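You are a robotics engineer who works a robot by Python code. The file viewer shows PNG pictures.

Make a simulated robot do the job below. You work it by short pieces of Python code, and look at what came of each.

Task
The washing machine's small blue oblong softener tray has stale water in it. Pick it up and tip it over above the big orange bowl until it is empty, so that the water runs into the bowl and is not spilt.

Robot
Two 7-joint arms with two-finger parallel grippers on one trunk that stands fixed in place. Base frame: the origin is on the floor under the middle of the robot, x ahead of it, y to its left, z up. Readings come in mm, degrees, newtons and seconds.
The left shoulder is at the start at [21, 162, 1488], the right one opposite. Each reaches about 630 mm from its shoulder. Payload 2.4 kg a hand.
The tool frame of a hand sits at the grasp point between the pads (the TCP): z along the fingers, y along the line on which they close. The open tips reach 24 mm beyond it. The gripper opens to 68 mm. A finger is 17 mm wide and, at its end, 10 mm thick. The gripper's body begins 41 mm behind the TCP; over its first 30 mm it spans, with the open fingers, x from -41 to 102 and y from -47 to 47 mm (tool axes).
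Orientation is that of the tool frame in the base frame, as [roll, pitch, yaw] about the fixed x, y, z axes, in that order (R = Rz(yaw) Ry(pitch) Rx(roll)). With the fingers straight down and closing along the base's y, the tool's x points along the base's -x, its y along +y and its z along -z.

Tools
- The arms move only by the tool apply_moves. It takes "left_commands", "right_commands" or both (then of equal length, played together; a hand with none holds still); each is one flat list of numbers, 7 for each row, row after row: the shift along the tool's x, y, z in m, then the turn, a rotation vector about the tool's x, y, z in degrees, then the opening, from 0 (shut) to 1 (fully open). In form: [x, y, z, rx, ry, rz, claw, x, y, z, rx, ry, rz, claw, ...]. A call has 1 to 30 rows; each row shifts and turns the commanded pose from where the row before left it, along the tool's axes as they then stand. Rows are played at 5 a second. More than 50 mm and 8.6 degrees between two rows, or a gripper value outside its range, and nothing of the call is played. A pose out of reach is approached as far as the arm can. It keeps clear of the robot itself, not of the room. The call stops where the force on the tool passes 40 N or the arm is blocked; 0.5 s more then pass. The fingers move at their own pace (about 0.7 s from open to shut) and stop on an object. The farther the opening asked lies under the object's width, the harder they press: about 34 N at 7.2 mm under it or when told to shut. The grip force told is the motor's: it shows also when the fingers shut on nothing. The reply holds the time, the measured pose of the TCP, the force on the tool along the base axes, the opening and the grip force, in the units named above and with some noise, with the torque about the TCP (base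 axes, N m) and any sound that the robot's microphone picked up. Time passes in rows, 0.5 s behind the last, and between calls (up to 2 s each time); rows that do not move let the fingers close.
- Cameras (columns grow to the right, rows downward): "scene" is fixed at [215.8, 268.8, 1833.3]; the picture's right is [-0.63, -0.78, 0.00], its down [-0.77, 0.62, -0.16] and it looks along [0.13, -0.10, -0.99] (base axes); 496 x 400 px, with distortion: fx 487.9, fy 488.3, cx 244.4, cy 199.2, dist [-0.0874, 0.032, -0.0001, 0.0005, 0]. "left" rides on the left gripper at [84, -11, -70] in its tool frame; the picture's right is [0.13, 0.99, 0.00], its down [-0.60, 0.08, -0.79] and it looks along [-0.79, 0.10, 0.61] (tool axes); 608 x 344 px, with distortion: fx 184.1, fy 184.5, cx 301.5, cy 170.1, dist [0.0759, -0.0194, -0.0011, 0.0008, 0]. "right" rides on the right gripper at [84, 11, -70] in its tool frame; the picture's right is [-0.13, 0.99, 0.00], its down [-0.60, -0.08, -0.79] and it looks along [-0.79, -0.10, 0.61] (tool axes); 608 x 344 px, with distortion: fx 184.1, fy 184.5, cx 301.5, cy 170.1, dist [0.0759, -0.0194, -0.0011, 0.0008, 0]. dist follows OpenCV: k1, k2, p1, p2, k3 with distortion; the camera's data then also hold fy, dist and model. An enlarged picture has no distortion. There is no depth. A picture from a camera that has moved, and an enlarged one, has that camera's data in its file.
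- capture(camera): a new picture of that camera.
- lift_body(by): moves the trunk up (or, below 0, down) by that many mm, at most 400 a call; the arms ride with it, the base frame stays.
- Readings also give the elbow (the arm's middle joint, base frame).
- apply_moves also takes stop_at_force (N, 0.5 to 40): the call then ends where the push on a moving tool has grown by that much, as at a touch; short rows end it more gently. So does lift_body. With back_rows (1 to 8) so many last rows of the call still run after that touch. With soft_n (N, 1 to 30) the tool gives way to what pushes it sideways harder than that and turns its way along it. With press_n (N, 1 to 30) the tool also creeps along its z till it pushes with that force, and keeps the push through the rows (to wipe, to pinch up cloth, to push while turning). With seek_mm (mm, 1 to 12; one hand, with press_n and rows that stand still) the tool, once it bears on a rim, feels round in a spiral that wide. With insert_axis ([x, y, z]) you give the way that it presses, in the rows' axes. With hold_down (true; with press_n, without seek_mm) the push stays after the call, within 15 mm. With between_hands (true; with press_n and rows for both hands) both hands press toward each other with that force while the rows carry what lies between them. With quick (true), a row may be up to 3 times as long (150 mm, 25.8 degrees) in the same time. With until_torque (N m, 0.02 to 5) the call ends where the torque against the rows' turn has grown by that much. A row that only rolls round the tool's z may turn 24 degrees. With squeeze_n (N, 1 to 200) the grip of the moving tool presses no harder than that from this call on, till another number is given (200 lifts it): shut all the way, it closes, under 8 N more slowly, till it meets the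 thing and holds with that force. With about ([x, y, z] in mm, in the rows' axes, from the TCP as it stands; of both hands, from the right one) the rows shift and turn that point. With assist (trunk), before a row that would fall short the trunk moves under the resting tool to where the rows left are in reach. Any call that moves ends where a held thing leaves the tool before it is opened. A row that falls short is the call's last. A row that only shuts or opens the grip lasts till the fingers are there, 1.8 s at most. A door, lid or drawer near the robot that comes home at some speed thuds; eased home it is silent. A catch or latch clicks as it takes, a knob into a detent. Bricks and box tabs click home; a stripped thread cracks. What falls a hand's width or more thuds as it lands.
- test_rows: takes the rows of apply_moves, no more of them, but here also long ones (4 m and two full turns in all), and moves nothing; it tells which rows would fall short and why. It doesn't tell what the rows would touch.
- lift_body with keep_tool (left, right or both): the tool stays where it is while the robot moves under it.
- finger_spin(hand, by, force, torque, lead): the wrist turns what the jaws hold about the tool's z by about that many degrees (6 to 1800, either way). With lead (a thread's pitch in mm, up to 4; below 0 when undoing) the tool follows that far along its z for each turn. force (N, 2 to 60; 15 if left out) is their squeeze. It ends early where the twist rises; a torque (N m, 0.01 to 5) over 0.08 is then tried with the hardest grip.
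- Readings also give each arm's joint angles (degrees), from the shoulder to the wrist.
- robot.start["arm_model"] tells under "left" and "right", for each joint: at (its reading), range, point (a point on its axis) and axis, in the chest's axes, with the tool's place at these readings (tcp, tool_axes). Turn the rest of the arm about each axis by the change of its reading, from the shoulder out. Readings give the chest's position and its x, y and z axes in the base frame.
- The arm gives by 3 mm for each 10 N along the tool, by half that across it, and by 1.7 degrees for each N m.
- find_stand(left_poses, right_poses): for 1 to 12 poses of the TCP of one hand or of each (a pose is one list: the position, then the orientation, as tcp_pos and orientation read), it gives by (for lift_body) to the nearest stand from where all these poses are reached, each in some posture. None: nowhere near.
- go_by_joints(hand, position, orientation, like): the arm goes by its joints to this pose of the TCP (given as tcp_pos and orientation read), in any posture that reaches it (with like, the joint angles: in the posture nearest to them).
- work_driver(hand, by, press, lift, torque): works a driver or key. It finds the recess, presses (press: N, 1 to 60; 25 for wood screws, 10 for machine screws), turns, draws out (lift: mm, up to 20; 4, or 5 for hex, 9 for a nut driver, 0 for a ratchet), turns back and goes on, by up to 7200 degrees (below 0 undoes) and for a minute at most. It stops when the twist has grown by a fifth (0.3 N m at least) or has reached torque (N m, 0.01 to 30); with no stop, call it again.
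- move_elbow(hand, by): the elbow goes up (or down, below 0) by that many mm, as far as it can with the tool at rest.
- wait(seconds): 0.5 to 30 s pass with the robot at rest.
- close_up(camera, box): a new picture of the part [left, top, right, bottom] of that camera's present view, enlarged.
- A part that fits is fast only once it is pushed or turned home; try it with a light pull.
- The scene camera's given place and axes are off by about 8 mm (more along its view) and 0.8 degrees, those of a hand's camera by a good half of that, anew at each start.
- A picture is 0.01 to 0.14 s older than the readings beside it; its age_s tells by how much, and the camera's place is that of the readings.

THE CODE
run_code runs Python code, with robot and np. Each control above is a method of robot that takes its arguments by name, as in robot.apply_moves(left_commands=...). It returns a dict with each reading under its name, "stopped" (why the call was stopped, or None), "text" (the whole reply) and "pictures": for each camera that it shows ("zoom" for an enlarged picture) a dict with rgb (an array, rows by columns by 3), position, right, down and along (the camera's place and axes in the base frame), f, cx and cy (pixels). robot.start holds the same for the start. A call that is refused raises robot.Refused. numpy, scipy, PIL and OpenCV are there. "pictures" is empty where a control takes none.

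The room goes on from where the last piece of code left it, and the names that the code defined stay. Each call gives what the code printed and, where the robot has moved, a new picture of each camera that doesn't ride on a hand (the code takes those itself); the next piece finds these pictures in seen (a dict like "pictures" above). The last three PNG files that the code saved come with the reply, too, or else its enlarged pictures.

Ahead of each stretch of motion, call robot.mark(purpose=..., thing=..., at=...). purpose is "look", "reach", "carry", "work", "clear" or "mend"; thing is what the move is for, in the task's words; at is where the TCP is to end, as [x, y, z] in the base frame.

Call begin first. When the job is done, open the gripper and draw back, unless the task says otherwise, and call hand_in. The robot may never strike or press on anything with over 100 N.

Request:
begin()

```text
The code runs in /workdir/runs/start0.
time: 0.0
left_tcp_pos: [266.5, 302.6, 1267.9]
left_orientation: [180.0, -0.2, -180.0]
left_wrist_force: [0.1, 0.1, 0.1]
left_torque: [0.03, -0.05, 0.01]
left_gripper_width: 68.1
left_grip_force: 0.0
left_joint angles: [6.6, 58.8, 0.9, 118.0, 64.9, -110.5, 24.9]
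left_elbow: [63.4, 367.8, 1368.6]
right_tcp_pos: [277.9, 14.7, 1205.8]
right_orientation: [-179.9, 0.0, 180.0]
right_wrist_force: [0.3, 0.9, -0.2]
right_torque: [-0.03, 0.02, 0.01]
right_gripper_width: 67.9
right_grip_force: 0.1
right_joint angles: [33.9, 6.4, -53.9, 103.0, 33.8, -115.5, 63.6]
right_elbow: [164.5, -167.4, 1298.9]
trunk travel left (down, up): [-701.0, 149.0]
chest position: [4.8, 3.1, 1488.2]
chest axes: [[1.0, 0.0, -0.0059], [0.0, 1.0, -0.002], [0.0059, 0.002, 1.0]]
at 0 s; pictures: scene
```

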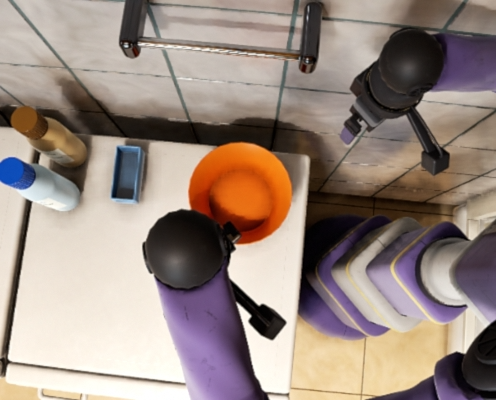

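```python
from PIL import Image
import cv2
print(robot.start.keys())
print(robot.start['arm_model'])
p=robot.start['pictures']['scene']
print({k:v for k,v in p.items() if k!='rgb'})
def sv(rgb,name,s=1):
    im=Image.fromarray(np.asarray(rgb).astype(np.uint8))
    if s!=1: im=im.resize((int(im.width*s),int(im.height*s)),Image.LANCZOS)
    im.save(name)
sv(p['rgb'],'scene0.png',2.4)
l0=robot.capture(camera='left'); r0=robot.capture(camera='right')
sv(l0['pictures']['left']['rgb'],'l0.png',2); sv(r0['pictures']['right']['rgb'],'r0.png',2)
print({k:v for k,v in l0['pictures']['left'].items() if k!='rgb'})
print({k:v for k,v in r0['pictures']['right'].items() if k!='rgb'})
```

```text
dict_keys(['stopped', 'text', 'time', 'left_tcp_pos', 'left_orientation', 'left_wrist_force', 'left_torque', 'left_gripper_width', 'left_grip_force', 'left_joint angles', 'left_elbow', 'right_tcp_pos', 'right_orientation', 'right_wrist_force', 'right_torque', 'right_gripper_width', 'right_grip_force', 'right_joint angles', 'right_elbow', 'trunk travel left (down, up)', 'chest position', 'chest axes', 'pictures', 'arm_model'])
{'left': {'at': [6.63, 58.84, 0.86, 117.99, 64.92, -110.55, 24.9], 'range': [[-66.0, 170.0], [-23.0, 147.0], [-147.0, 147.0], [2.0, 144.0], [-164.0, 164.0], [-115.0, 115.0], [-172.0, 172.0]], 'point': [[15.2, 98.1, 0.5], [15.2, 159.2, 0.6], [19.6, 220.7, -36.1], [55.8, 364.4, -118.4], [129.3, 356.3, -103.5], [256.4, 297.0, -49.9], [256.8, 297.1, -104.9]], 'axis': [[0.0, -1.0, -0.002], [0.9929, -0.0002, 0.1187], [-0.0614, -0.8567, 0.5121], [0.1165, -0.5157, -0.8488], [-0.8465, 0.3954, -0.3564], [-0.4211, -0.907, -0.0062], [-0.0078, -0.0032, 1.0]], 'slides': [False, False, False, False, False, False, False], 'tcp': [257.7, 297.5, -215.9], 'tool_axes': [[-1.0, 0.0001, -0.0078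], [0.0001, 1.0, 0.0032], [0.0078, 0.0032, -1.0]]}, 'right': {'at': [33.89, 6.38, -53.95, 103.03, 33.78, -115.49, 63.55], 'range': [[-66.0, 170.0], [-23.0, 147.0], [-147.0, 147.0], [2.0, 144.0], [-164.0, 164.0], [-115.0, 115.0], [-172.0, 172.0]], 'point': [[15.2, -104.1, 0.1], [15.2, -165.2, 0.0], [55.1, -173.1, -59.1], [162.5, -170.4, -190.2], [208.0, -111.4, -178.9], [267.8, 9.8, -113.5], [268.3, 9.9, -168.5]], 'axis': [[0.0, -1.0, -0.002], [-0.8283, 0.0011, -0.5602], [0.5568, -0.1094, -0.8234], [0.6331, -0.5859, 0.5059], [0.3984, 0.807, 0.4359], [0.8952, -0.4456, 0.0066], [0.0087, 0.0027, -1.0]], 'slides': [False, False, False, False, False, False, False], 'tcp': [269.3, 10.2, -279.5], 'tool_axes': [[-1.0, 0.0002, -0.0087], [0.0002, 1.0, 0.0027], [0.0087, 0.0027, -1.0]]}}
{'position': array([ 215.8,  268.8, 1833.3]), 'right': array([-0.6252, -0.7805,  0.    ]), 'down': array([-0.7699,  0.6167, -0.1641]), 'along': array([ 0.1281, -0.1026, -0.9864]), 'f': 487.9, 'cx': 244.4, 'cy': 199.2, 'fy': 488.3, 'dist': array([-0.0874,  0.032 , -0.0001,  0.0005,  0.    ]), 'model': 'radial', 'age_s': 0.042}
{'position': array([ 181.6,  291.4, 1338.6]), 'right': array([-0.1287,  0.9916, -0.001 ]), 'down': array([0.6051, 0.0793, 0.7921]), 'along': array([ 0.7857,  0.1014, -0.6103]), 'f': 184.1, 'cx': 301.5, 'cy': 170.1, 'fy': 184.5, 'dist': array([ 0.0759, -0.0194, -0.0011,  0.0008,  0.    ]), 'model': 'radial', 'age_s': 0.02}
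{'position': array([ 193.7,   25. , 1275.4]), 'right': array([ 0.1285,  0.9917, -0.001 ]), 'down': array([ 0.6038, -0.0775,  0.7933]), 'along': array([ 0.7868, -0.1025, -0.6087]), 'f': 184.1, 'cx': 301.5, 'cy': 170.1, 'fy': 184.5, 'dist': array([ 0.0759, -0.0194, -0.0011,  0.0008,  0.    ]), 'model': 'radial', 'age_s': 0.049}
at 0 s; pictures: scene0.png, l0.png, r0.png
```

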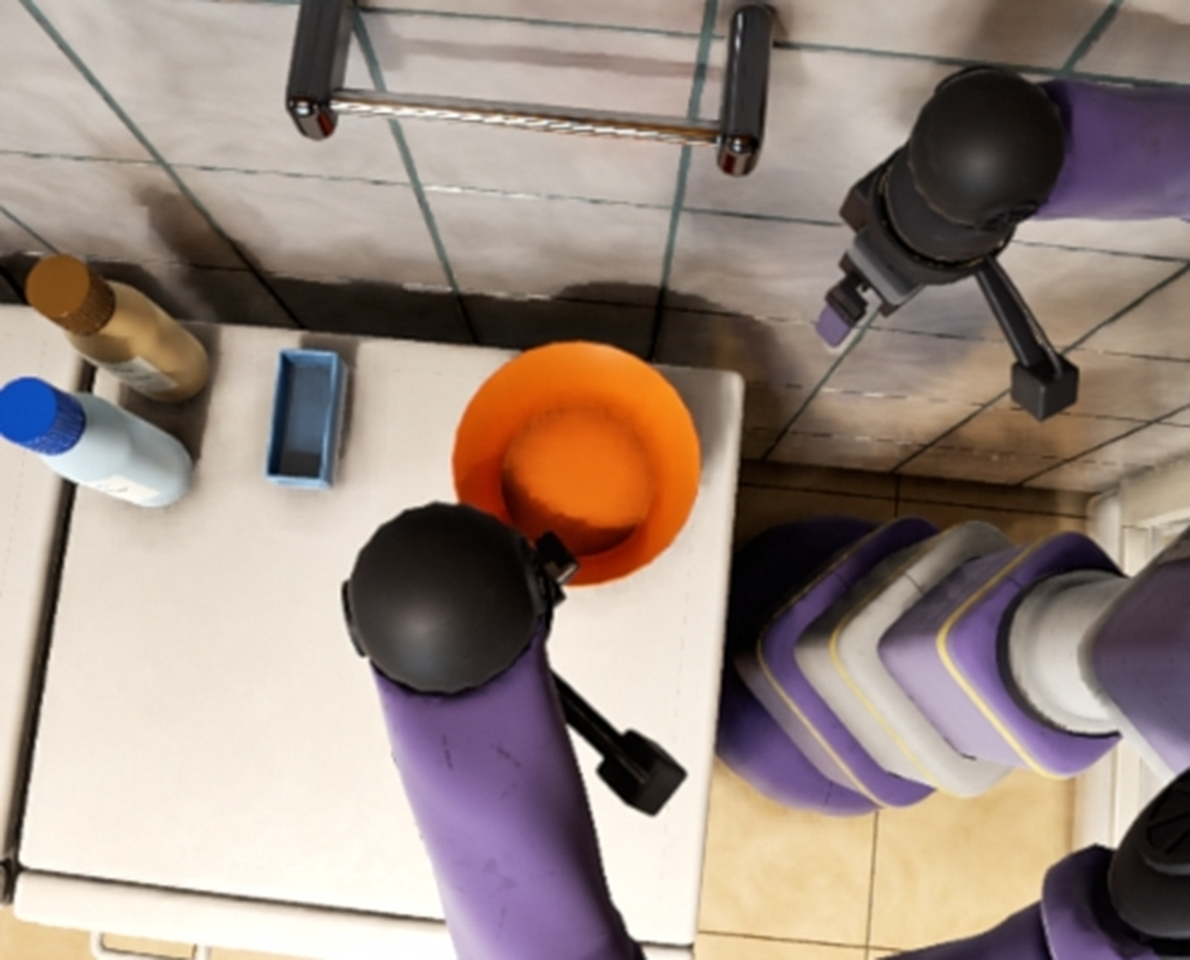

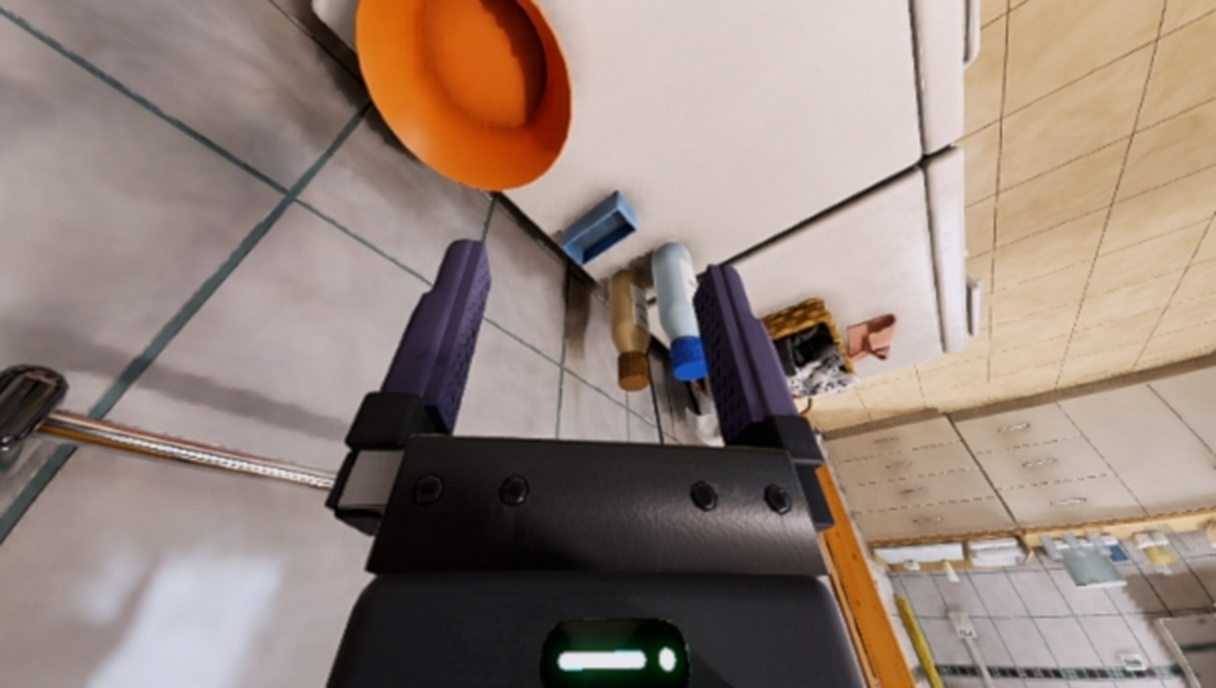

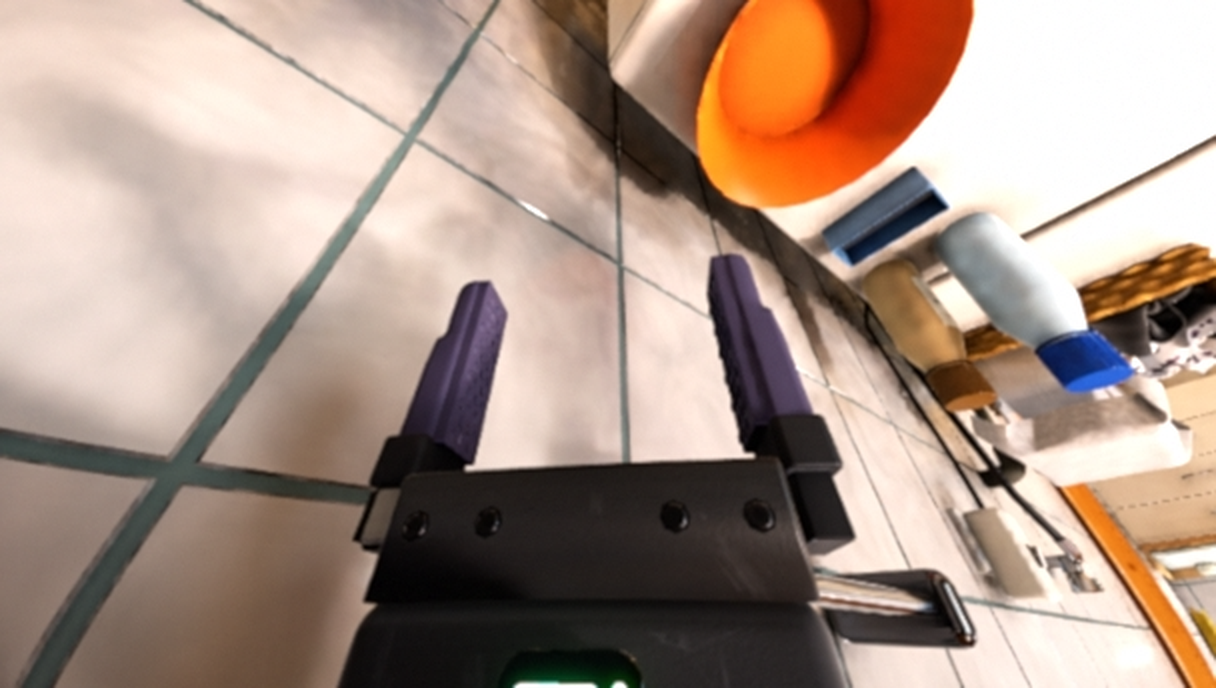

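```python
zs=robot.close_up(camera='scene',box=[88,135,168,215])['pictures']['zoom']
zl=robot.close_up(camera='left',box=[270,85,330,145])['pictures']['zoom']
zr=robot.close_up(camera='right',box=[400,70,486,145])['pictures']['zoom']
for n,z in [('zs',zs),('zl',zl),('zr',zr)]:
    print(z['rgb'].shape,{k:v for k,v in z.items() if k!='rgb'})
    sv(z['rgb'],n+'.png',2)
```

```text
(394, 496, 3) {'position': array([ 215.8,  268.8, 1833.3]), 'right': array([-0.6252, -0.7805,  0.    ]), 'down': array([-0.7699,  0.6167, -0.1641]), 'along': array([ 0.1281, -0.1026, -0.9864]), 'f': 2381.4, 'cx': 820.5, 'cy': 316.2, 'age_s': 0.042}
(346, 608, 3) {'position': array([ 181.6,  291.4, 1338.6]), 'right': array([-0.1287,  0.9916, -0.001 ]), 'down': array([0.6051, 0.0793, 0.7921]), 'along': array([ 0.7857,  0.1014, -0.6103]), 'f': 1085.5, 'cx': 312.8, 'cy': 492.4, 'age_s': 0.02}
(346, 608, 3) {'position': array([ 193.7,   25. , 1275.4]), 'right': array([ 0.1285,  0.9917, -0.001 ]), 'down': array([ 0.6038, -0.0775,  0.7933]), 'along': array([ 0.7868, -0.1025, -0.6087]), 'f': 875.8, 'cx': -337.3, 'cy': 457.6, 'age_s': 0.049}
at 0 s; pictures: zs.png, zl.png, zr.png
```

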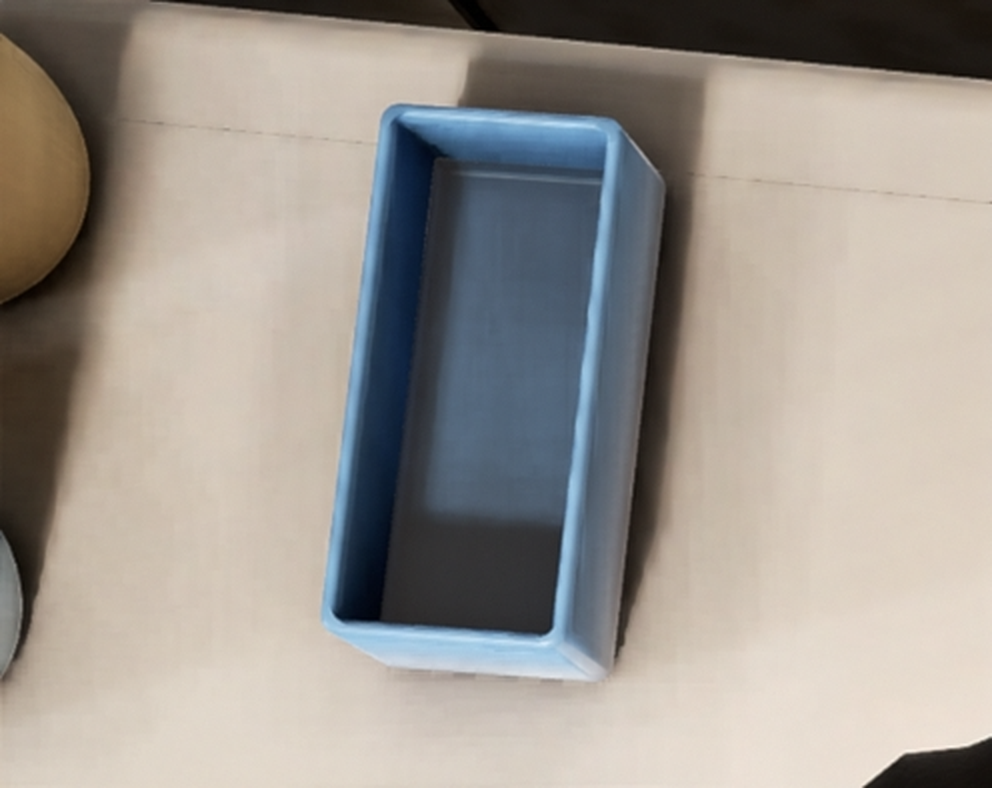

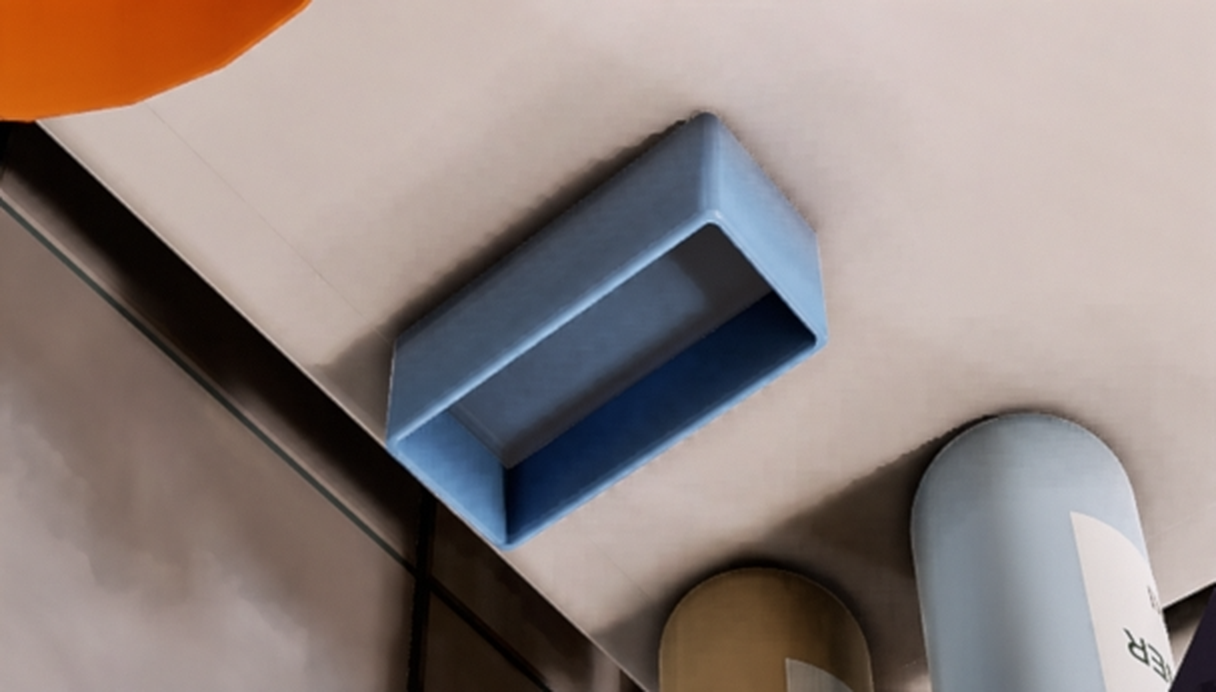

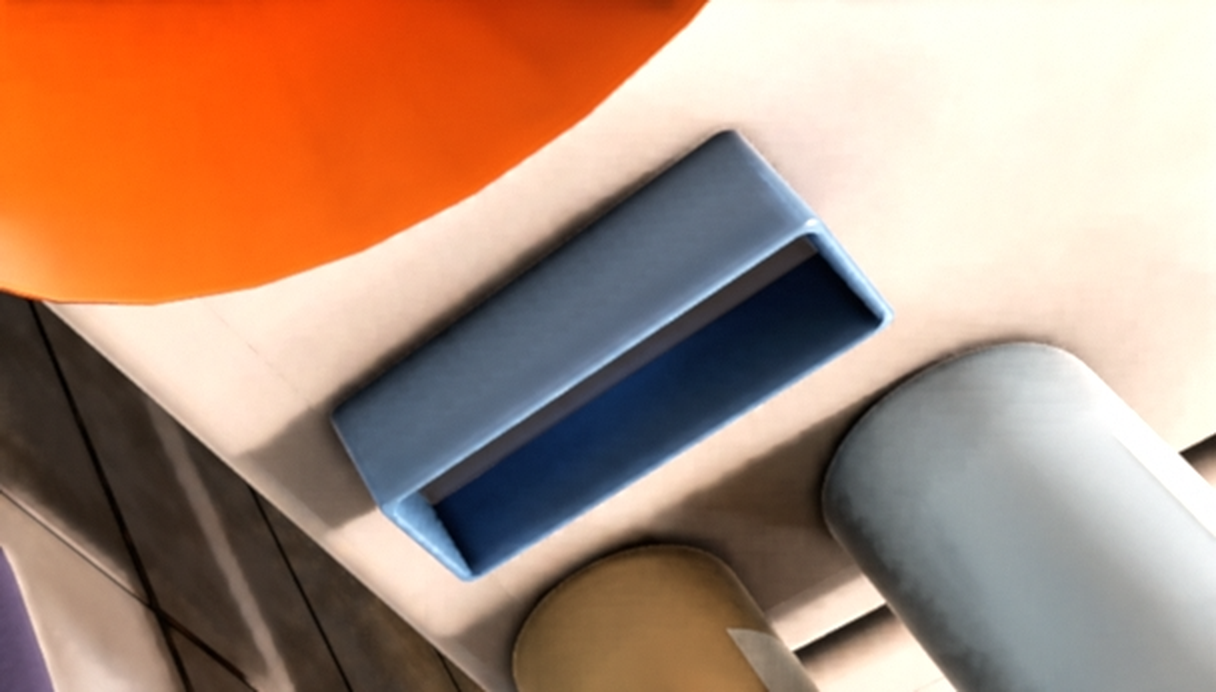

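```python
def ray(p,u,v):
    if 'dist' in p and p.get('dist') is not None:
        K=np.array([[p['f'],0,p['cx']],[0,p.get('fy',p['f']),p['cy']],[0,0,1]])
        x,y=cv2.undistortPoints(np.array([[[u,v]]],float),K,np.array(p['dist'],float))[0,0]
    else:
        x,y=(u-p['cx'])/p['f'],(v-p['cy'])/p['f']
    d=np.array(p['along'])+x*np.array(p['right'])+y*np.array(p['down'])
    return np.array(p['position'],float),d/np.linalg.norm(d)
def tri(rs):
    A=np.zeros((3,3));b=np.zeros(3)
    for o,d in rs:
        M=np.eye(3)-np.outer(d,d);A+=M;b+=M@o
    X=np.linalg.solve(A,b)
    return X,[round(float(np.linalg.norm(np.cross(X-o,d))),1) for o,d in rs]
def onz(p,u,v,z):
    o,d=ray(p,u,v);return o+d*(z-o[2])/d[2]
def proj(p,X):
    X=np.atleast_2d(X)-np.array(p['position'])
    c=np.stack([X@p['right'],X@p['down'],X@p['along']],1)
    x=c[:,0]/c[:,2];y=c[:,1]/c[:,2]
    if p.get('dist') is not None:
        k1,k2,p1,p2,k3=p['dist'];r2=x*x+y*y;k=1+k1*r2+k2*r2*r2+k3*r2**3
        x,y=x*k+2*p1*x*y+p2*(r2+2*x*x),y*k+p1*(r2+2*y*y)+2*p2*x*y
    return np.stack([p['cx']+p['f']*x,p['cy']+p.get('fy',p['f'])*y],1)
np.set_printoptions(precision=1,suppress=True)
obs={'A':[(386,103),(507,551),(469,582)],'B':[(620,118),(386,446),(383,511)],'C':[(562,648),(712,210),(813,222)],'D':[(321,628),(829,343),(893,319)],
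"B'":[(666,180),(394,340),(331,413)],"C'":[(608,683),(706,110),(731,127)]}
for k,o in obs.items():
    rs=[ray(z,(u+.5)/2-.5,(v+.5)/2-.5) for z,(u,v) in zip([zs,zl,zr],o)]
    print(k,*tri(rs),' L+R',*tri(rs[1:]), ' S+L',*tri(rs[:2]),' S+R',*tri([rs[0],rs[2]]))
bs=robot.close_up(camera='scene',box=[175,130,315,250])['pictures']['zoom']
bl=robot.close_up(camera='left',box=[150,0,310,110])['pictures']['zoom']
br=robot.close_up(camera='right',box=[295,0,495,115])['pictures']['zoom']
for n,z in [('bs',bs),('bl',bl),('br',br)]:
    sv(z['rgb'],n+'.png',2)
```

```text
A [581.4 307.7 886.1] [6.8, 3.9, 3.6]  L+R [576.9 309.5 888.1] [1.2, 1.2]  S+L [593.7 306.9 867. ] [3.6, 3.6]  S+R [580.1 305.4 891.4] [4.8, 4.8]
B [548.7 272.8 887.9] [7.1, 4.4, 3.3]  L+R [545.9 275.6 888.3] [1.4, 1.4]  S+L [560.6 271.  867.4] [4.1, 4.1]  S+R [546.8 269.9 894.3] [4.7, 4.7]
C [468.7 345.5 888.9] [4.7, 3.5, 1.5]  L+R [468.2 348.1 887.4] [1.2, 1.2]  S+L [475.  346.3 874.9] [3.4, 3.4]  S+R [468.1 342.7 893.2] [2.7, 2.7]
D [502.  380.9 887.2] [5.0, 2.9, 2.3]  L+R [500.  382.6 887.3] [0.6, 0.6]  S+L [509.1 382.  874.3] [3.2, 3.2]  S+R [501.6 378.6 890.6] [3.5, 3.5]
B' [546.6 272.5 846.1] [6.4, 4.1, 3.0]  L+R [543.5 274.8 847.1] [1.5, 1.5]  S+L [558.7 270.8 823.4] [3.4, 3.4]  S+R [545.  270.  852.5] [4.2, 4.2]
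C' [467.7 345.3 847.8] [4.6, 3.1, 1.7]  L+R [466.6 347.4 846.9] [0.9, 0.9]  S+L [474.5 346.1 832. ] [3.1, 3.1]  S+R [467.1 342.9 852. ] [2.8, 2.8]
at 0 s; pictures: bs.png, bl.png, br.png
```

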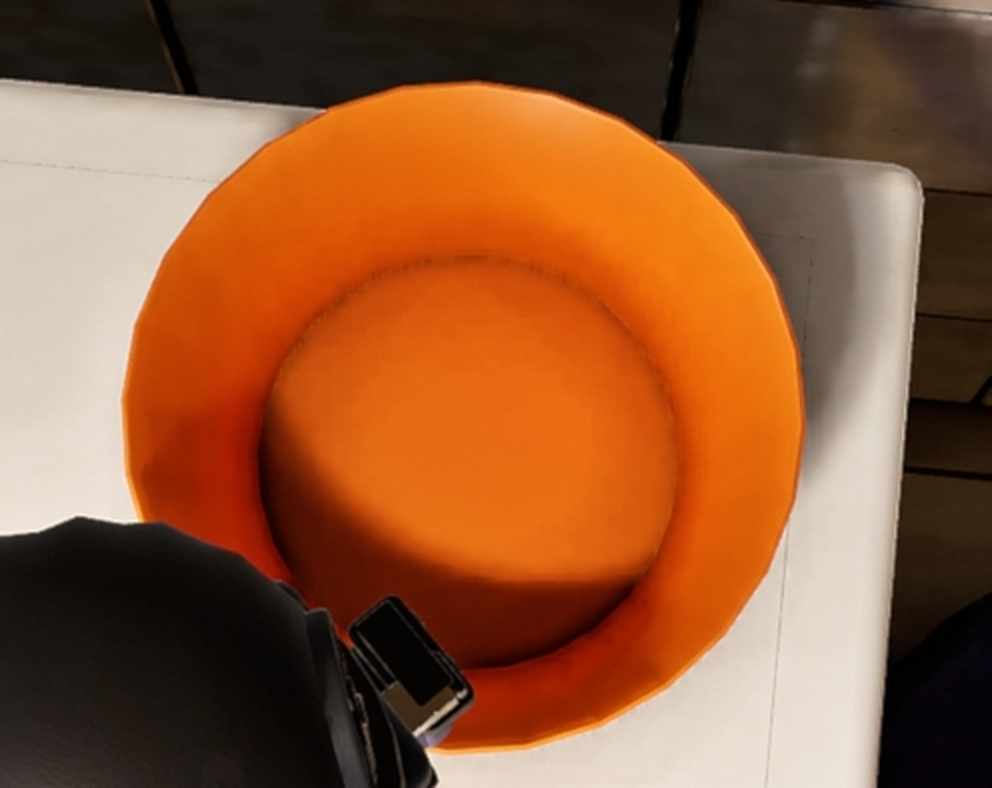

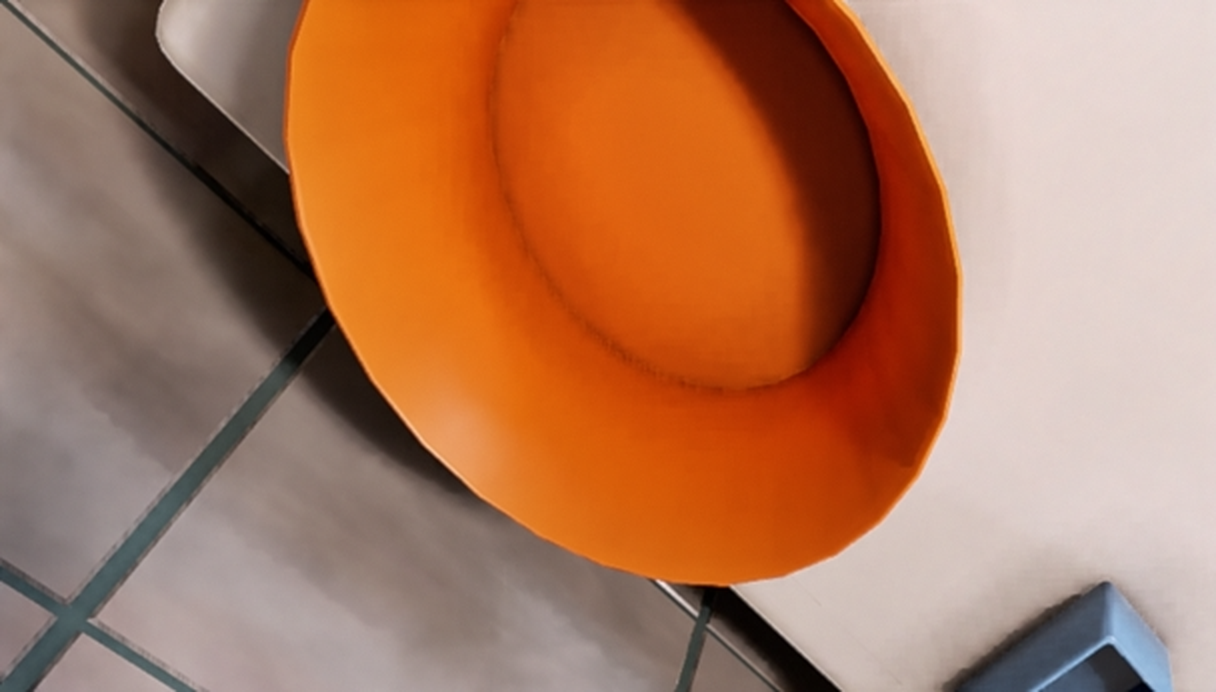

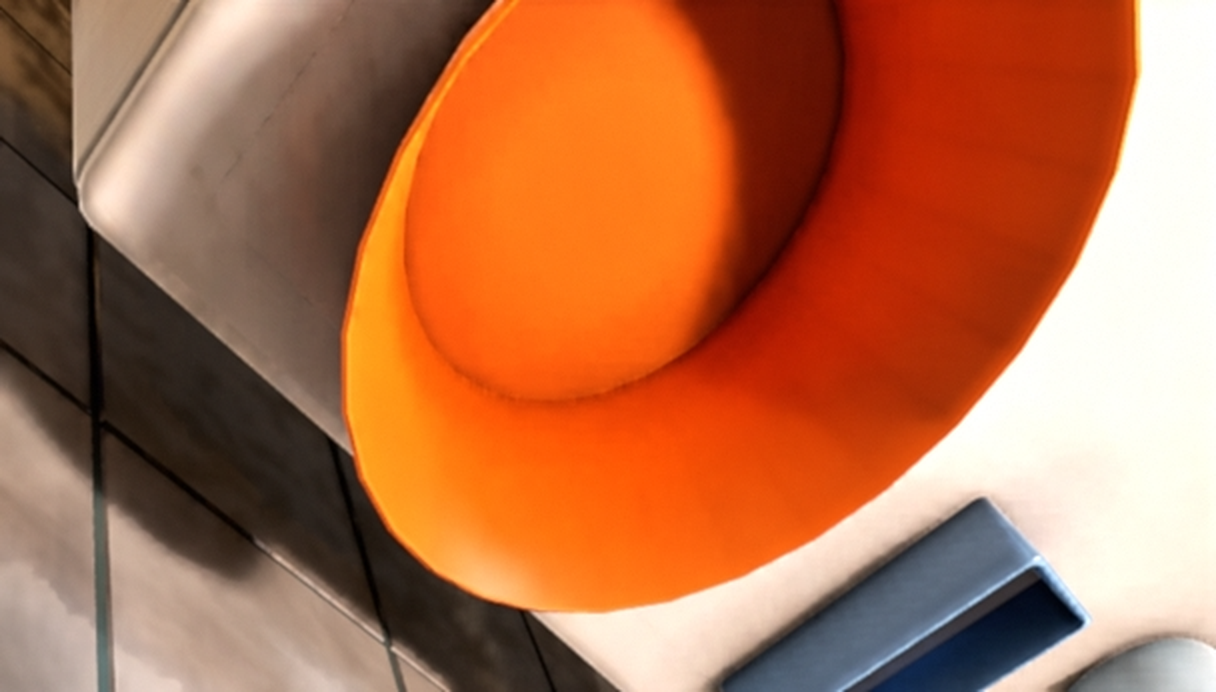

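```python
from scipy.optimize import least_squares
from scipy.spatial.transform import Rotation as Ro
rimS=[(123,402),(135,325),(165,255),(212,192),(270,141),(326,110),(400,86),(480,81),(555,94),(622,120),(685,160),(737,214),(775,277),(798,348),(805,423),(794,500),(767,573),(724,637),(667,688),(600,726),(525,749),(450,753),(128,478)]
rimL=[(303,0),(290,50),(284,130),(298,220),(325,300),(370,380),(420,442),(477,495),(535,535),(600,563),(660,580),(725,586),(785,576),(835,557),(880,522),(920,475),(947,420),(961,350),(962,270),(944,185),(908,98),(848,2)]
rimR=[(497,0),(462,40),(400,145),(360,245),(342,335),(342,410),(357,475),(388,530),(430,570),(480,597),(540,611),(605,612),(675,598),(747,574),(820,535),(890,486),(958,425),(1020,352),(1075,267),(1117,172),(1140,72),(1141,0)]
botS=[(260,460),(275,375),(330,302),(400,264),(480,256),(560,277),(630,330),(672,410),(677,480),(655,560),(600,625),(520,662),(275,555)]
botL=[(515,10),(492,90),(500,170),(530,255),(590,328),(660,374),(735,390),(810,368),(860,305),(880,215),(868,125),(830,50)]
botR=[(405,240),(418,310),(460,375),(540,402),(620,388),(690,348),(770,265),(825,175),(845,80),(835,10),(420,150)]
def fitc(sets,x0):
    def res(x):
        out=[]
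        for p,pts in sets:
            for u,v in pts:
                P=onz(p,(u+.5)/2-.5,(v+.5)/2-.5,x[2]);out.append(np.hypot(*(P[:2]-x[:2]))-x[3])
        return out
    s=least_squares(res,x0);return s.x,np.std(s.fun)
print('rim',fitc([(bs,rimS),(bl,rimL),(br,rimR)],[350,180,940,95]),fitc([(bl,rimL),(br,rimR)],[350,180,940,95]))
print('bot',fitc([(bs,botS),(bl,botL),(br,botR)],[350,180,850,60]),fitc([(bl,botL),(br,botR)],[350,180,850,60]))
S=robot.start['pictures']['scene'];L=l0['pictures']['left'];Rr=r0['pictures']['right']
def t3(s=None,l=None,r=None):
    rs=[]
    if s: rs.append(ray(S,s[0]/2.4,s[1]/2.4))
    if l: rs.append(ray(L,l[0]/2,l[1]/2))
    if r: rs.append(ray(Rr,r[0]/2,r[1]/2))
    return tri(rs)
print('blue cap',t3((27,410),(689,370),(1098,376)))
print('brown cap',t3((57,287),(634,381),(972,400)))
print('rail far end',t3((312,115),None,(960,625)))
print('rail near end',t3((738,150),(5,440),None))
print('blue base',onz(S,160/2.4,470/2.4,849),'brown base',onz(S,175/2.4,365/2.4,849))
print('machine corners',onz(S,743/2.4,372/2.4,849),onz(S,695/2.4,945/2.4,849),onz(S,20/2.4,868/2.4,849),onz(S,220/2.4,323/2.4,849))
print('wall floor',onz(S,765/2.4,460/2.4,0),onz(S,1085/2.4,492/2.4,0))
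print('tile cross',t3((677,210),(291,196),(411,137)))
print('tile cross2',t3((417,186),None,(620,264)))
```

```text
rim (array([346.8, 180.8, 925.7,  98.3]), np.float64(3.8469186165147464)) (array([346.5, 183.8, 924.8,  97.6]), np.float64(0.9630338201896613))
bot (array([345.7, 180.5, 844.2,  65.9]), np.float64(3.9049392424347835)) (array([346.1, 183.7, 842.1,  65.1]), np.float64(1.1730081408709294))
blue cap (array([ 586.2,  461. , 1066.5]), [5.7, 2.4, 4.5])
brown cap (array([ 654.1,  399.1, 1050.8]), [6.8, 4.9, 5.0])
rail far end (array([ 526.7,  205.1, 1268.2]), [3.7, 3.7])
rail near end (array([ 378.1,   44. , 1267.3]), [4.6, 4.6])
blue base [579.4 449.5 849. ] brown base [647.5 385.3 849. ]
machine corners [331.5   2.3 849. ] [-10.2 337.4 849. ] [381.8 738.3 849. ] [653.4 331.9 849. ]
wall floor [ 298.8 -162.2    0. ] [ -64.8 -533.     0. ]
tile cross (array([ 376.1,  -17.2, 1035.6]), [62.6, 66.5, 125.0])
tile cross2 (array([779.3,  32.4, 576.5]), [46.4, 46.4])
at 0 s; pictures: none, as the robot has not moved
```

```python
A_=np.array([578,309,888.]);B_=np.array([546.5,275,888]);C_=np.array([468.3,347.5,888]);D_=np.array([500.4,382,888])
ctr=(A_+B_+C_+D_)/4
u=((A_+B_)-(C_+D_));u[2]=0;print('len',np.linalg.norm(u)/2);u/=np.linalg.norm(u)   # toward wall
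print(ctr,np.degrees(np.arctan2(u[1],u[0])))
ez=np.array([0,0,1.]);w=np.cross(ez,u)  # toward bottles
def Rg(phi,camtop=True):
    ph=np.radians(phi);z=np.sin(ph)*u-np.cos(ph)*ez
    x=np.cos(ph)*u+np.sin(ph)*ez
    if not camtop:x=-x
    return np.stack([x,np.cross(z,x),z],1)
def eul(R):return Ro.from_matrix(R).as_euler('xyz',degrees=True)
def pose(P,R):return [float(v) for v in list(P)+list(eul(R))]
for ct in (True,False):
  for phi in (0,15,30,45,60,75):
    P=ctr-25*u-18*ez
    r=robot.find_stand(left_poses=[pose(P,Rg(phi,ct))])
    print(ct,phi,r['text'])
```

```text
len 106.58786281748966
[523.3 328.4 888. ] -43.042094912568835
True 0 by: None
True 15 by: None
True 30 by: None
True 45 by: -600.0
True 60 by: -600.0
True 75 by: -600.0
False 0 by: None
False 15 by: None
False 30 by: None
False 45 by: -600.0
False 60 by: -600.0
False 75 by: -600.0
at 0 s; pictures: scene
```

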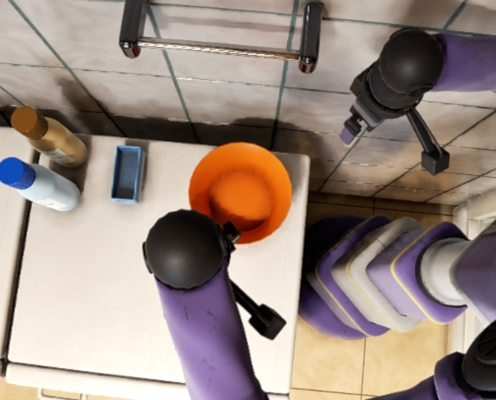

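```python
import time
for back in (25,35,45):
  for phi in (30,40,50,60,70,80,90):
    P=ctr-back*u-18*ez
    r=robot.find_stand(left_poses=[pose(P,Rg(phi,True))])
    W=P-166*Rg(phi)[:,2]
    print(back,phi,r['text'],'wrist',W,'hd',round(np.hypot(W[0]-20,W[1]-162)))
print(r.keys())
```

```text
25 30 by: None wrist [ 444.4  402.1 1013.8] hd 488
25 40 by: None wrist [427.  418.3 997.2] hd 481
25 50 by: -600.0 wrist [412.1 432.2 976.7] hd 476
25 60 by: -600.0 wrist [400.  443.6 953. ] hd 473
25 70 by: -600.0 wrist [391.  451.9 926.8] hd 471
25 80 by: -600.0 wrist [385.6 457.  898.8] hd 470
code6:5: UserWarning: Gimbal lock detected. Setting third angle to zero since it is not possible to uniquely determine all angles.
  r=robot.find_stand(left_poses=[pose(P,Rg(phi,True))])
25 90 by: -700.0 wrist [383.7 458.7 870. ] hd 469
35 30 by: None wrist [ 437.1  408.9 1013.8] hd 485
35 40 by: -600.0 wrist [419.7 425.1 997.2] hd 479
35 50 by: -600.0 wrist [404.8 439.1 976.7] hd 474
35 60 by: -600.0 wrist [392.7 450.4 953. ] hd 471
35 70 by: -600.0 wrist [383.7 458.7 926.8] hd 469
35 80 by: -600.0 wrist [378.2 463.8 898.8] hd 468
35 90 by: -700.0 wrist [376.4 465.6 870. ] hd 468
45 30 by: None wrist [ 429.8  415.7 1013.8] hd 482
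45 40 by: -600.0 wrist [412.4 431.9 997.2] hd 476
45 50 by: -600.0 wrist [397.5 445.9 976.7] hd 472
45 60 by: -600.0 wrist [385.3 457.2 953. ] hd 470
45 70 by: -600.0 wrist [376.4 465.6 926.8] hd 468
45 80 by: -600.0 wrist [370.9 470.7 898.8] hd 467
45 90 by: -700.0 wrist [369.1 472.4 870. ] hd 467
dict_keys(['stopped', 'text', 'by', 'pictures'])
at 0 s; pictures: scene
```

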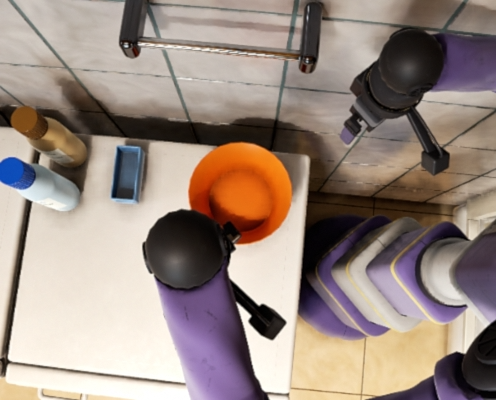

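```python
AM=robot.start['arm_model']
def fk(q,hand='left',pts=False):
    m=AM[hand];R=np.eye(3);t=np.zeros(3);P=[];Ax=[]
    for i in range(7):
        p=np.array(m['point'][i]);a=np.array(m['axis'][i]);a=a/np.linalg.norm(a)
        P.append(R@p+t);Ax.append(R@a)
        th=np.radians(q[i]-m['at'][i]);K=np.array([[0,-a[2],a[1]],[a[2],0,-a[0]],[-a[1],a[0],0]])
        Ri=np.eye(3)+np.sin(th)*K+(1-np.cos(th))*K@K
        t=t+R@(p-Ri@p);R=R@Ri
    T=R@np.array(m['tcp'])+t;RT=R@np.array(m['tool_axes']).T
    return (T,RT,np.array(P),np.array(Ax)) if pts else (T,RT)
for q4 in (2,10,15,20,30,40,50):
    q=list(AM['left']['at']);q[3]=q4
    T,RT,P,_=fk(q,pts=True);print(q4,np.linalg.norm(P[5]-P[1]))
t0=time.time()
R_=Rg(50)
for W in ([405,439,977],[395,433,977],[385,426,977],[375,419,977],[360,408,977],[340,394,977],[300,365,977]):
    print(W,robot.find_stand(left_poses=[pose(np.array(W)+166*R_[:,2],R_)])['by'],time.time()-t0)
def cur(r,h='left'):return np.array(r[h+'_tcp_pos'],float),Ro.from_euler('xyz',r[h+'_orientation'],degrees=True).as_matrix()
def rows_from(P0,R0,poses,claw):
    out=[]
    for i,(P,R) in enumerate(poses):
        c=claw[i] if hasattr(claw,'__len__') else claw
        out+=list(R0.T@(P-P0)/1000)+list(Ro.from_matrix(R0.T@R).as_rotvec(degrees=True))+[c]
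        P0,R0=P,R
    return [float(v) for v in out]
P0,R0=cur(robot.start)
print(robot.test_rows(left_commands=rows_from(P0,R0,[(ctr-35*u-18*ez,Rg(50))],1))['text'])
```

```text
2 460.9568208533326
10 462.9294890986141
15 463.0190468838573
20 462.2285886304062
30 458.0153511332946
40 450.32199591765067
50 439.20737050952914
[405, 439, 977] -600.0 0.1875147819519043
[395, 433, 977] -600.0 0.34833240509033203
[385, 426, 977] -600.0 0.5184657573699951
[375, 419, 977] -600.0 0.6630675792694092
[360, 408, 977] -600.0 0.8186020851135254
[340, 394, 977] -500.0 0.9612870216369629
[300, 365, 977] -400.0 1.1102313995361328
left hand would fall short: row 1 (row 1: the arm is stretched; short by 277.0 mm and 84.0 degrees; the last pose is in reach with the trunk moved by -400.0 mm; with assist the robot looks for a place from which the rows are in reach)
at 0 s; pictures: scene
```

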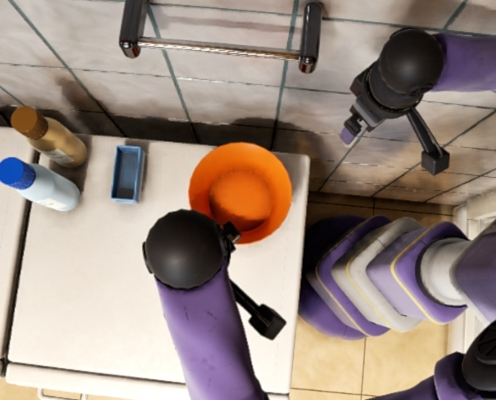

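```python
import re
def tr(P,R):
    t=robot.test_rows(left_commands=rows_from(P0,R0,[(P,R)],1))['text']
    m=re.search(r'trunk moved by (-?[\d.]+)',t)
    return float(m.group(1)) if m else t[:200]
R_=Rg(50)
t0=time.time()
for z in (1180,980,780):
    print('z',z)
    for x in range(380,760,30):
        W=np.array([x,162,z])
        a=tr(W+166*R_[:,2],R_)
        print('  ',x,a if isinstance(a,float) else a[40:],robot.find_stand(left_poses=[pose(W+166*R_[:,2],R_)])['by'])
        if not isinstance(a,float) and x>500:break
print(time.time()-t0)
```

```text
z 1180
   380 -100.0 -200.0
   410 -150.0 -300.0
   440 -200.0 -300.0
   470 -200.0 -300.0
   500 -300.0 None
   530 : the arm is stretched; short by 218.0 mm and 66.0 degrees; no clear posture reaches the last pose from here; with assist the robot looks for a place from which None
z 980
   380 -300.0 -400.0
   410 -300.0 -500.0
   440 -350.0 -600.0
   470 -450.0 -600.0
   500 -400.0 -600.0
   530 -500.0 None
   560 : the arm is stretched; short by 366.0 mm and 87.0 degrees; no clear posture reaches the last pose from here; with assist the robot looks for a place from which None
z 780
   380 -450.0 -600.0
   410 -500.0 -600.0
   440 -500.0 -600.0
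   470 -550.0 -700.0
   500 -600.0 -700.0
   530 -700.0 -700.0
   560 -650.0 None
   590 : the arm is stretched; short by 530.0 mm and 98.0 degrees; no clear posture reaches the last pose from here; with assist the robot looks for a place from which None
24.056681871414185
at 0 s; pictures: scene
```

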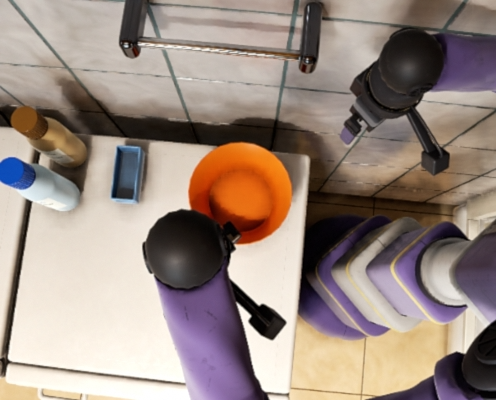

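```python
z1=robot.close_up(camera='scene',box=[280,170,496,390])['pictures']['zoom']
sv(z1['rgb'],'z1.png',2.4)
z2=robot.close_up(camera='scene',box=[270,0,496,200])['pictures']['zoom']
sv(z2['rgb'],'z2.png',2.4)
print('tile',t3((677,210),None,(411,137)), t3((677,210),None,(620,264)), t3((417,186),(291,196),None),t3((708,38),None,(180,468)))
```

```text
tile (array([ 301.5,   29. , 1212.2]), [91.1, 91.1]) (array([439.4,   5.3, 996.3]), [5.7, 5.7]) (array([ 436.2,  130.6, 1124.7]), [88.8, 88.8]) (array([ 361.7,  -49.1, 1244.3]), [94.9, 94.9])
at 0 s; pictures: z1.png, z2.png
```

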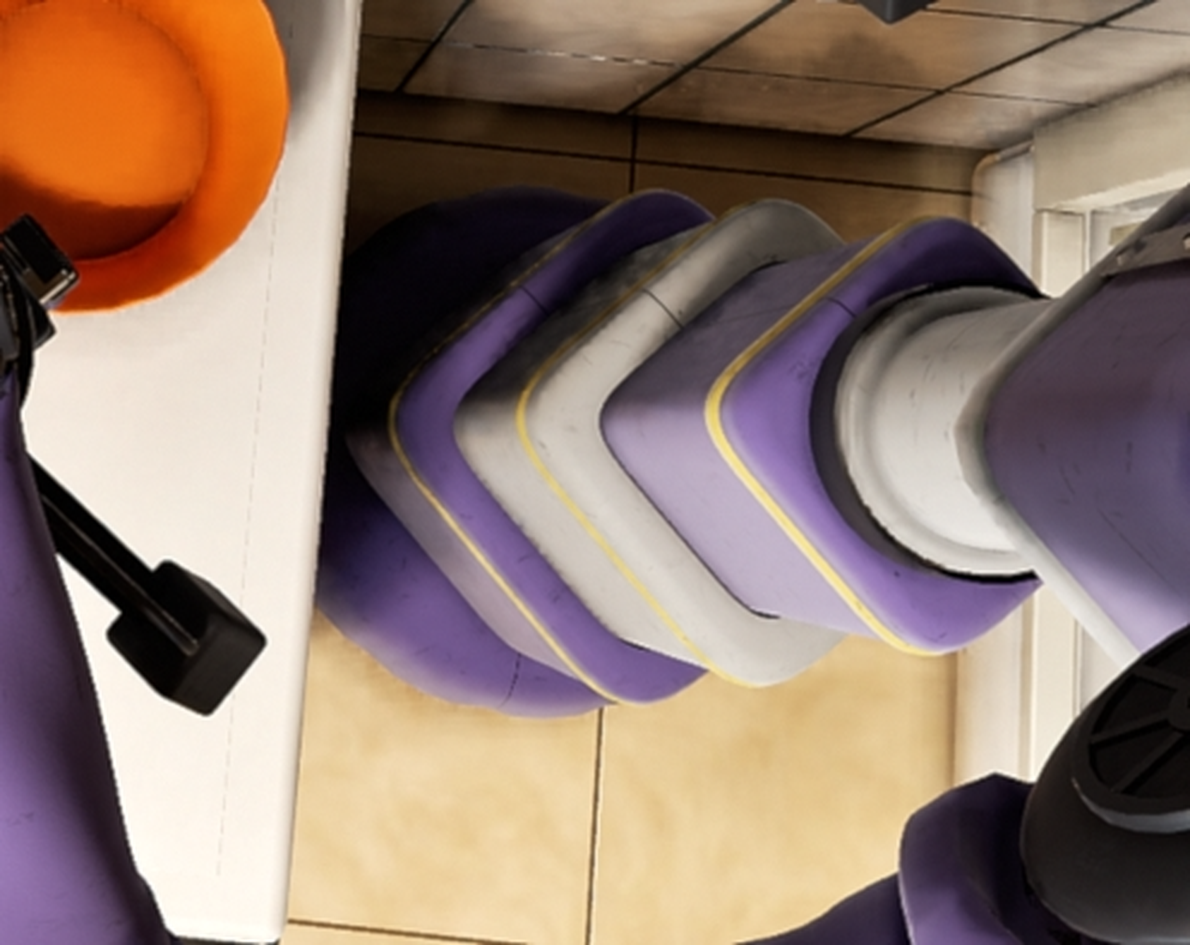

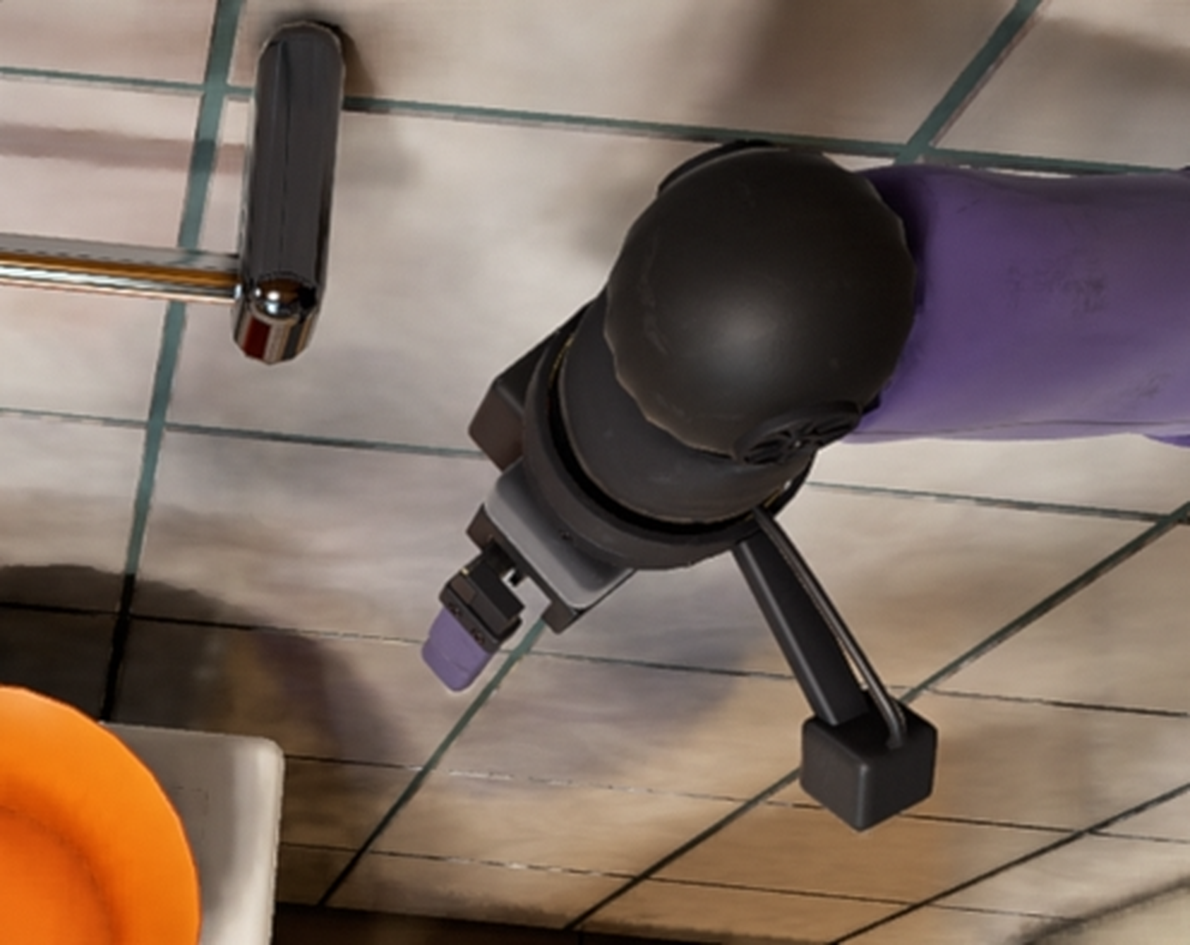

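```python
R_=Rg(50)
def fs(W):return robot.find_stand(left_poses=[pose(np.array(W,float)+166*R_[:,2],R_)])['by']
t0=time.time()
for z in (1588,1488,1388,1288,1188,1088,988,888,788,688):
    lo,hi=380,640;bl_=fs([lo,162,z])
    for i in range(7):
        m=(lo+hi)/2;b=fs([m,162,z])
        if b is None:hi=m
        else:lo=m;bl_=b
    lo2,hi2=lo-10,lo+90;b2=None
    for i in range(5):
        m=(lo2+hi2)/2;b=tr(np.array([m,162,z])+166*R_[:,2],R_)
        if isinstance(b,float) or 'no clear' not in b and 'lean' not in b:lo2=m;b2=b
        else:hi2=m
    print(z,round(lo),bl_,'| test_rows',round(lo2),b2)
print(time.time()-t0)
```

```text
1588 459 100.0 | test_rows 487 100.0
1488 459 0.0 | test_rows 490 every row is in reach
1388 461 -100.0 | test_rows 489 -100.0
1288 465 -200.0 | test_rows 493 -200.0
1188 475 -400.0 | test_rows 503 -350.0
1088 492 -500.0 | test_rows 519 -450.0
988 512 -600.0 | test_rows 540 -600.0
888 538 -700.0 | test_rows 566 -700.0
788 553 -700.0 | test_rows 577 -700.0
688 542 -700.0 | test_rows 567 -700.0
61.43876552581787
at 0 s; pictures: scene
```

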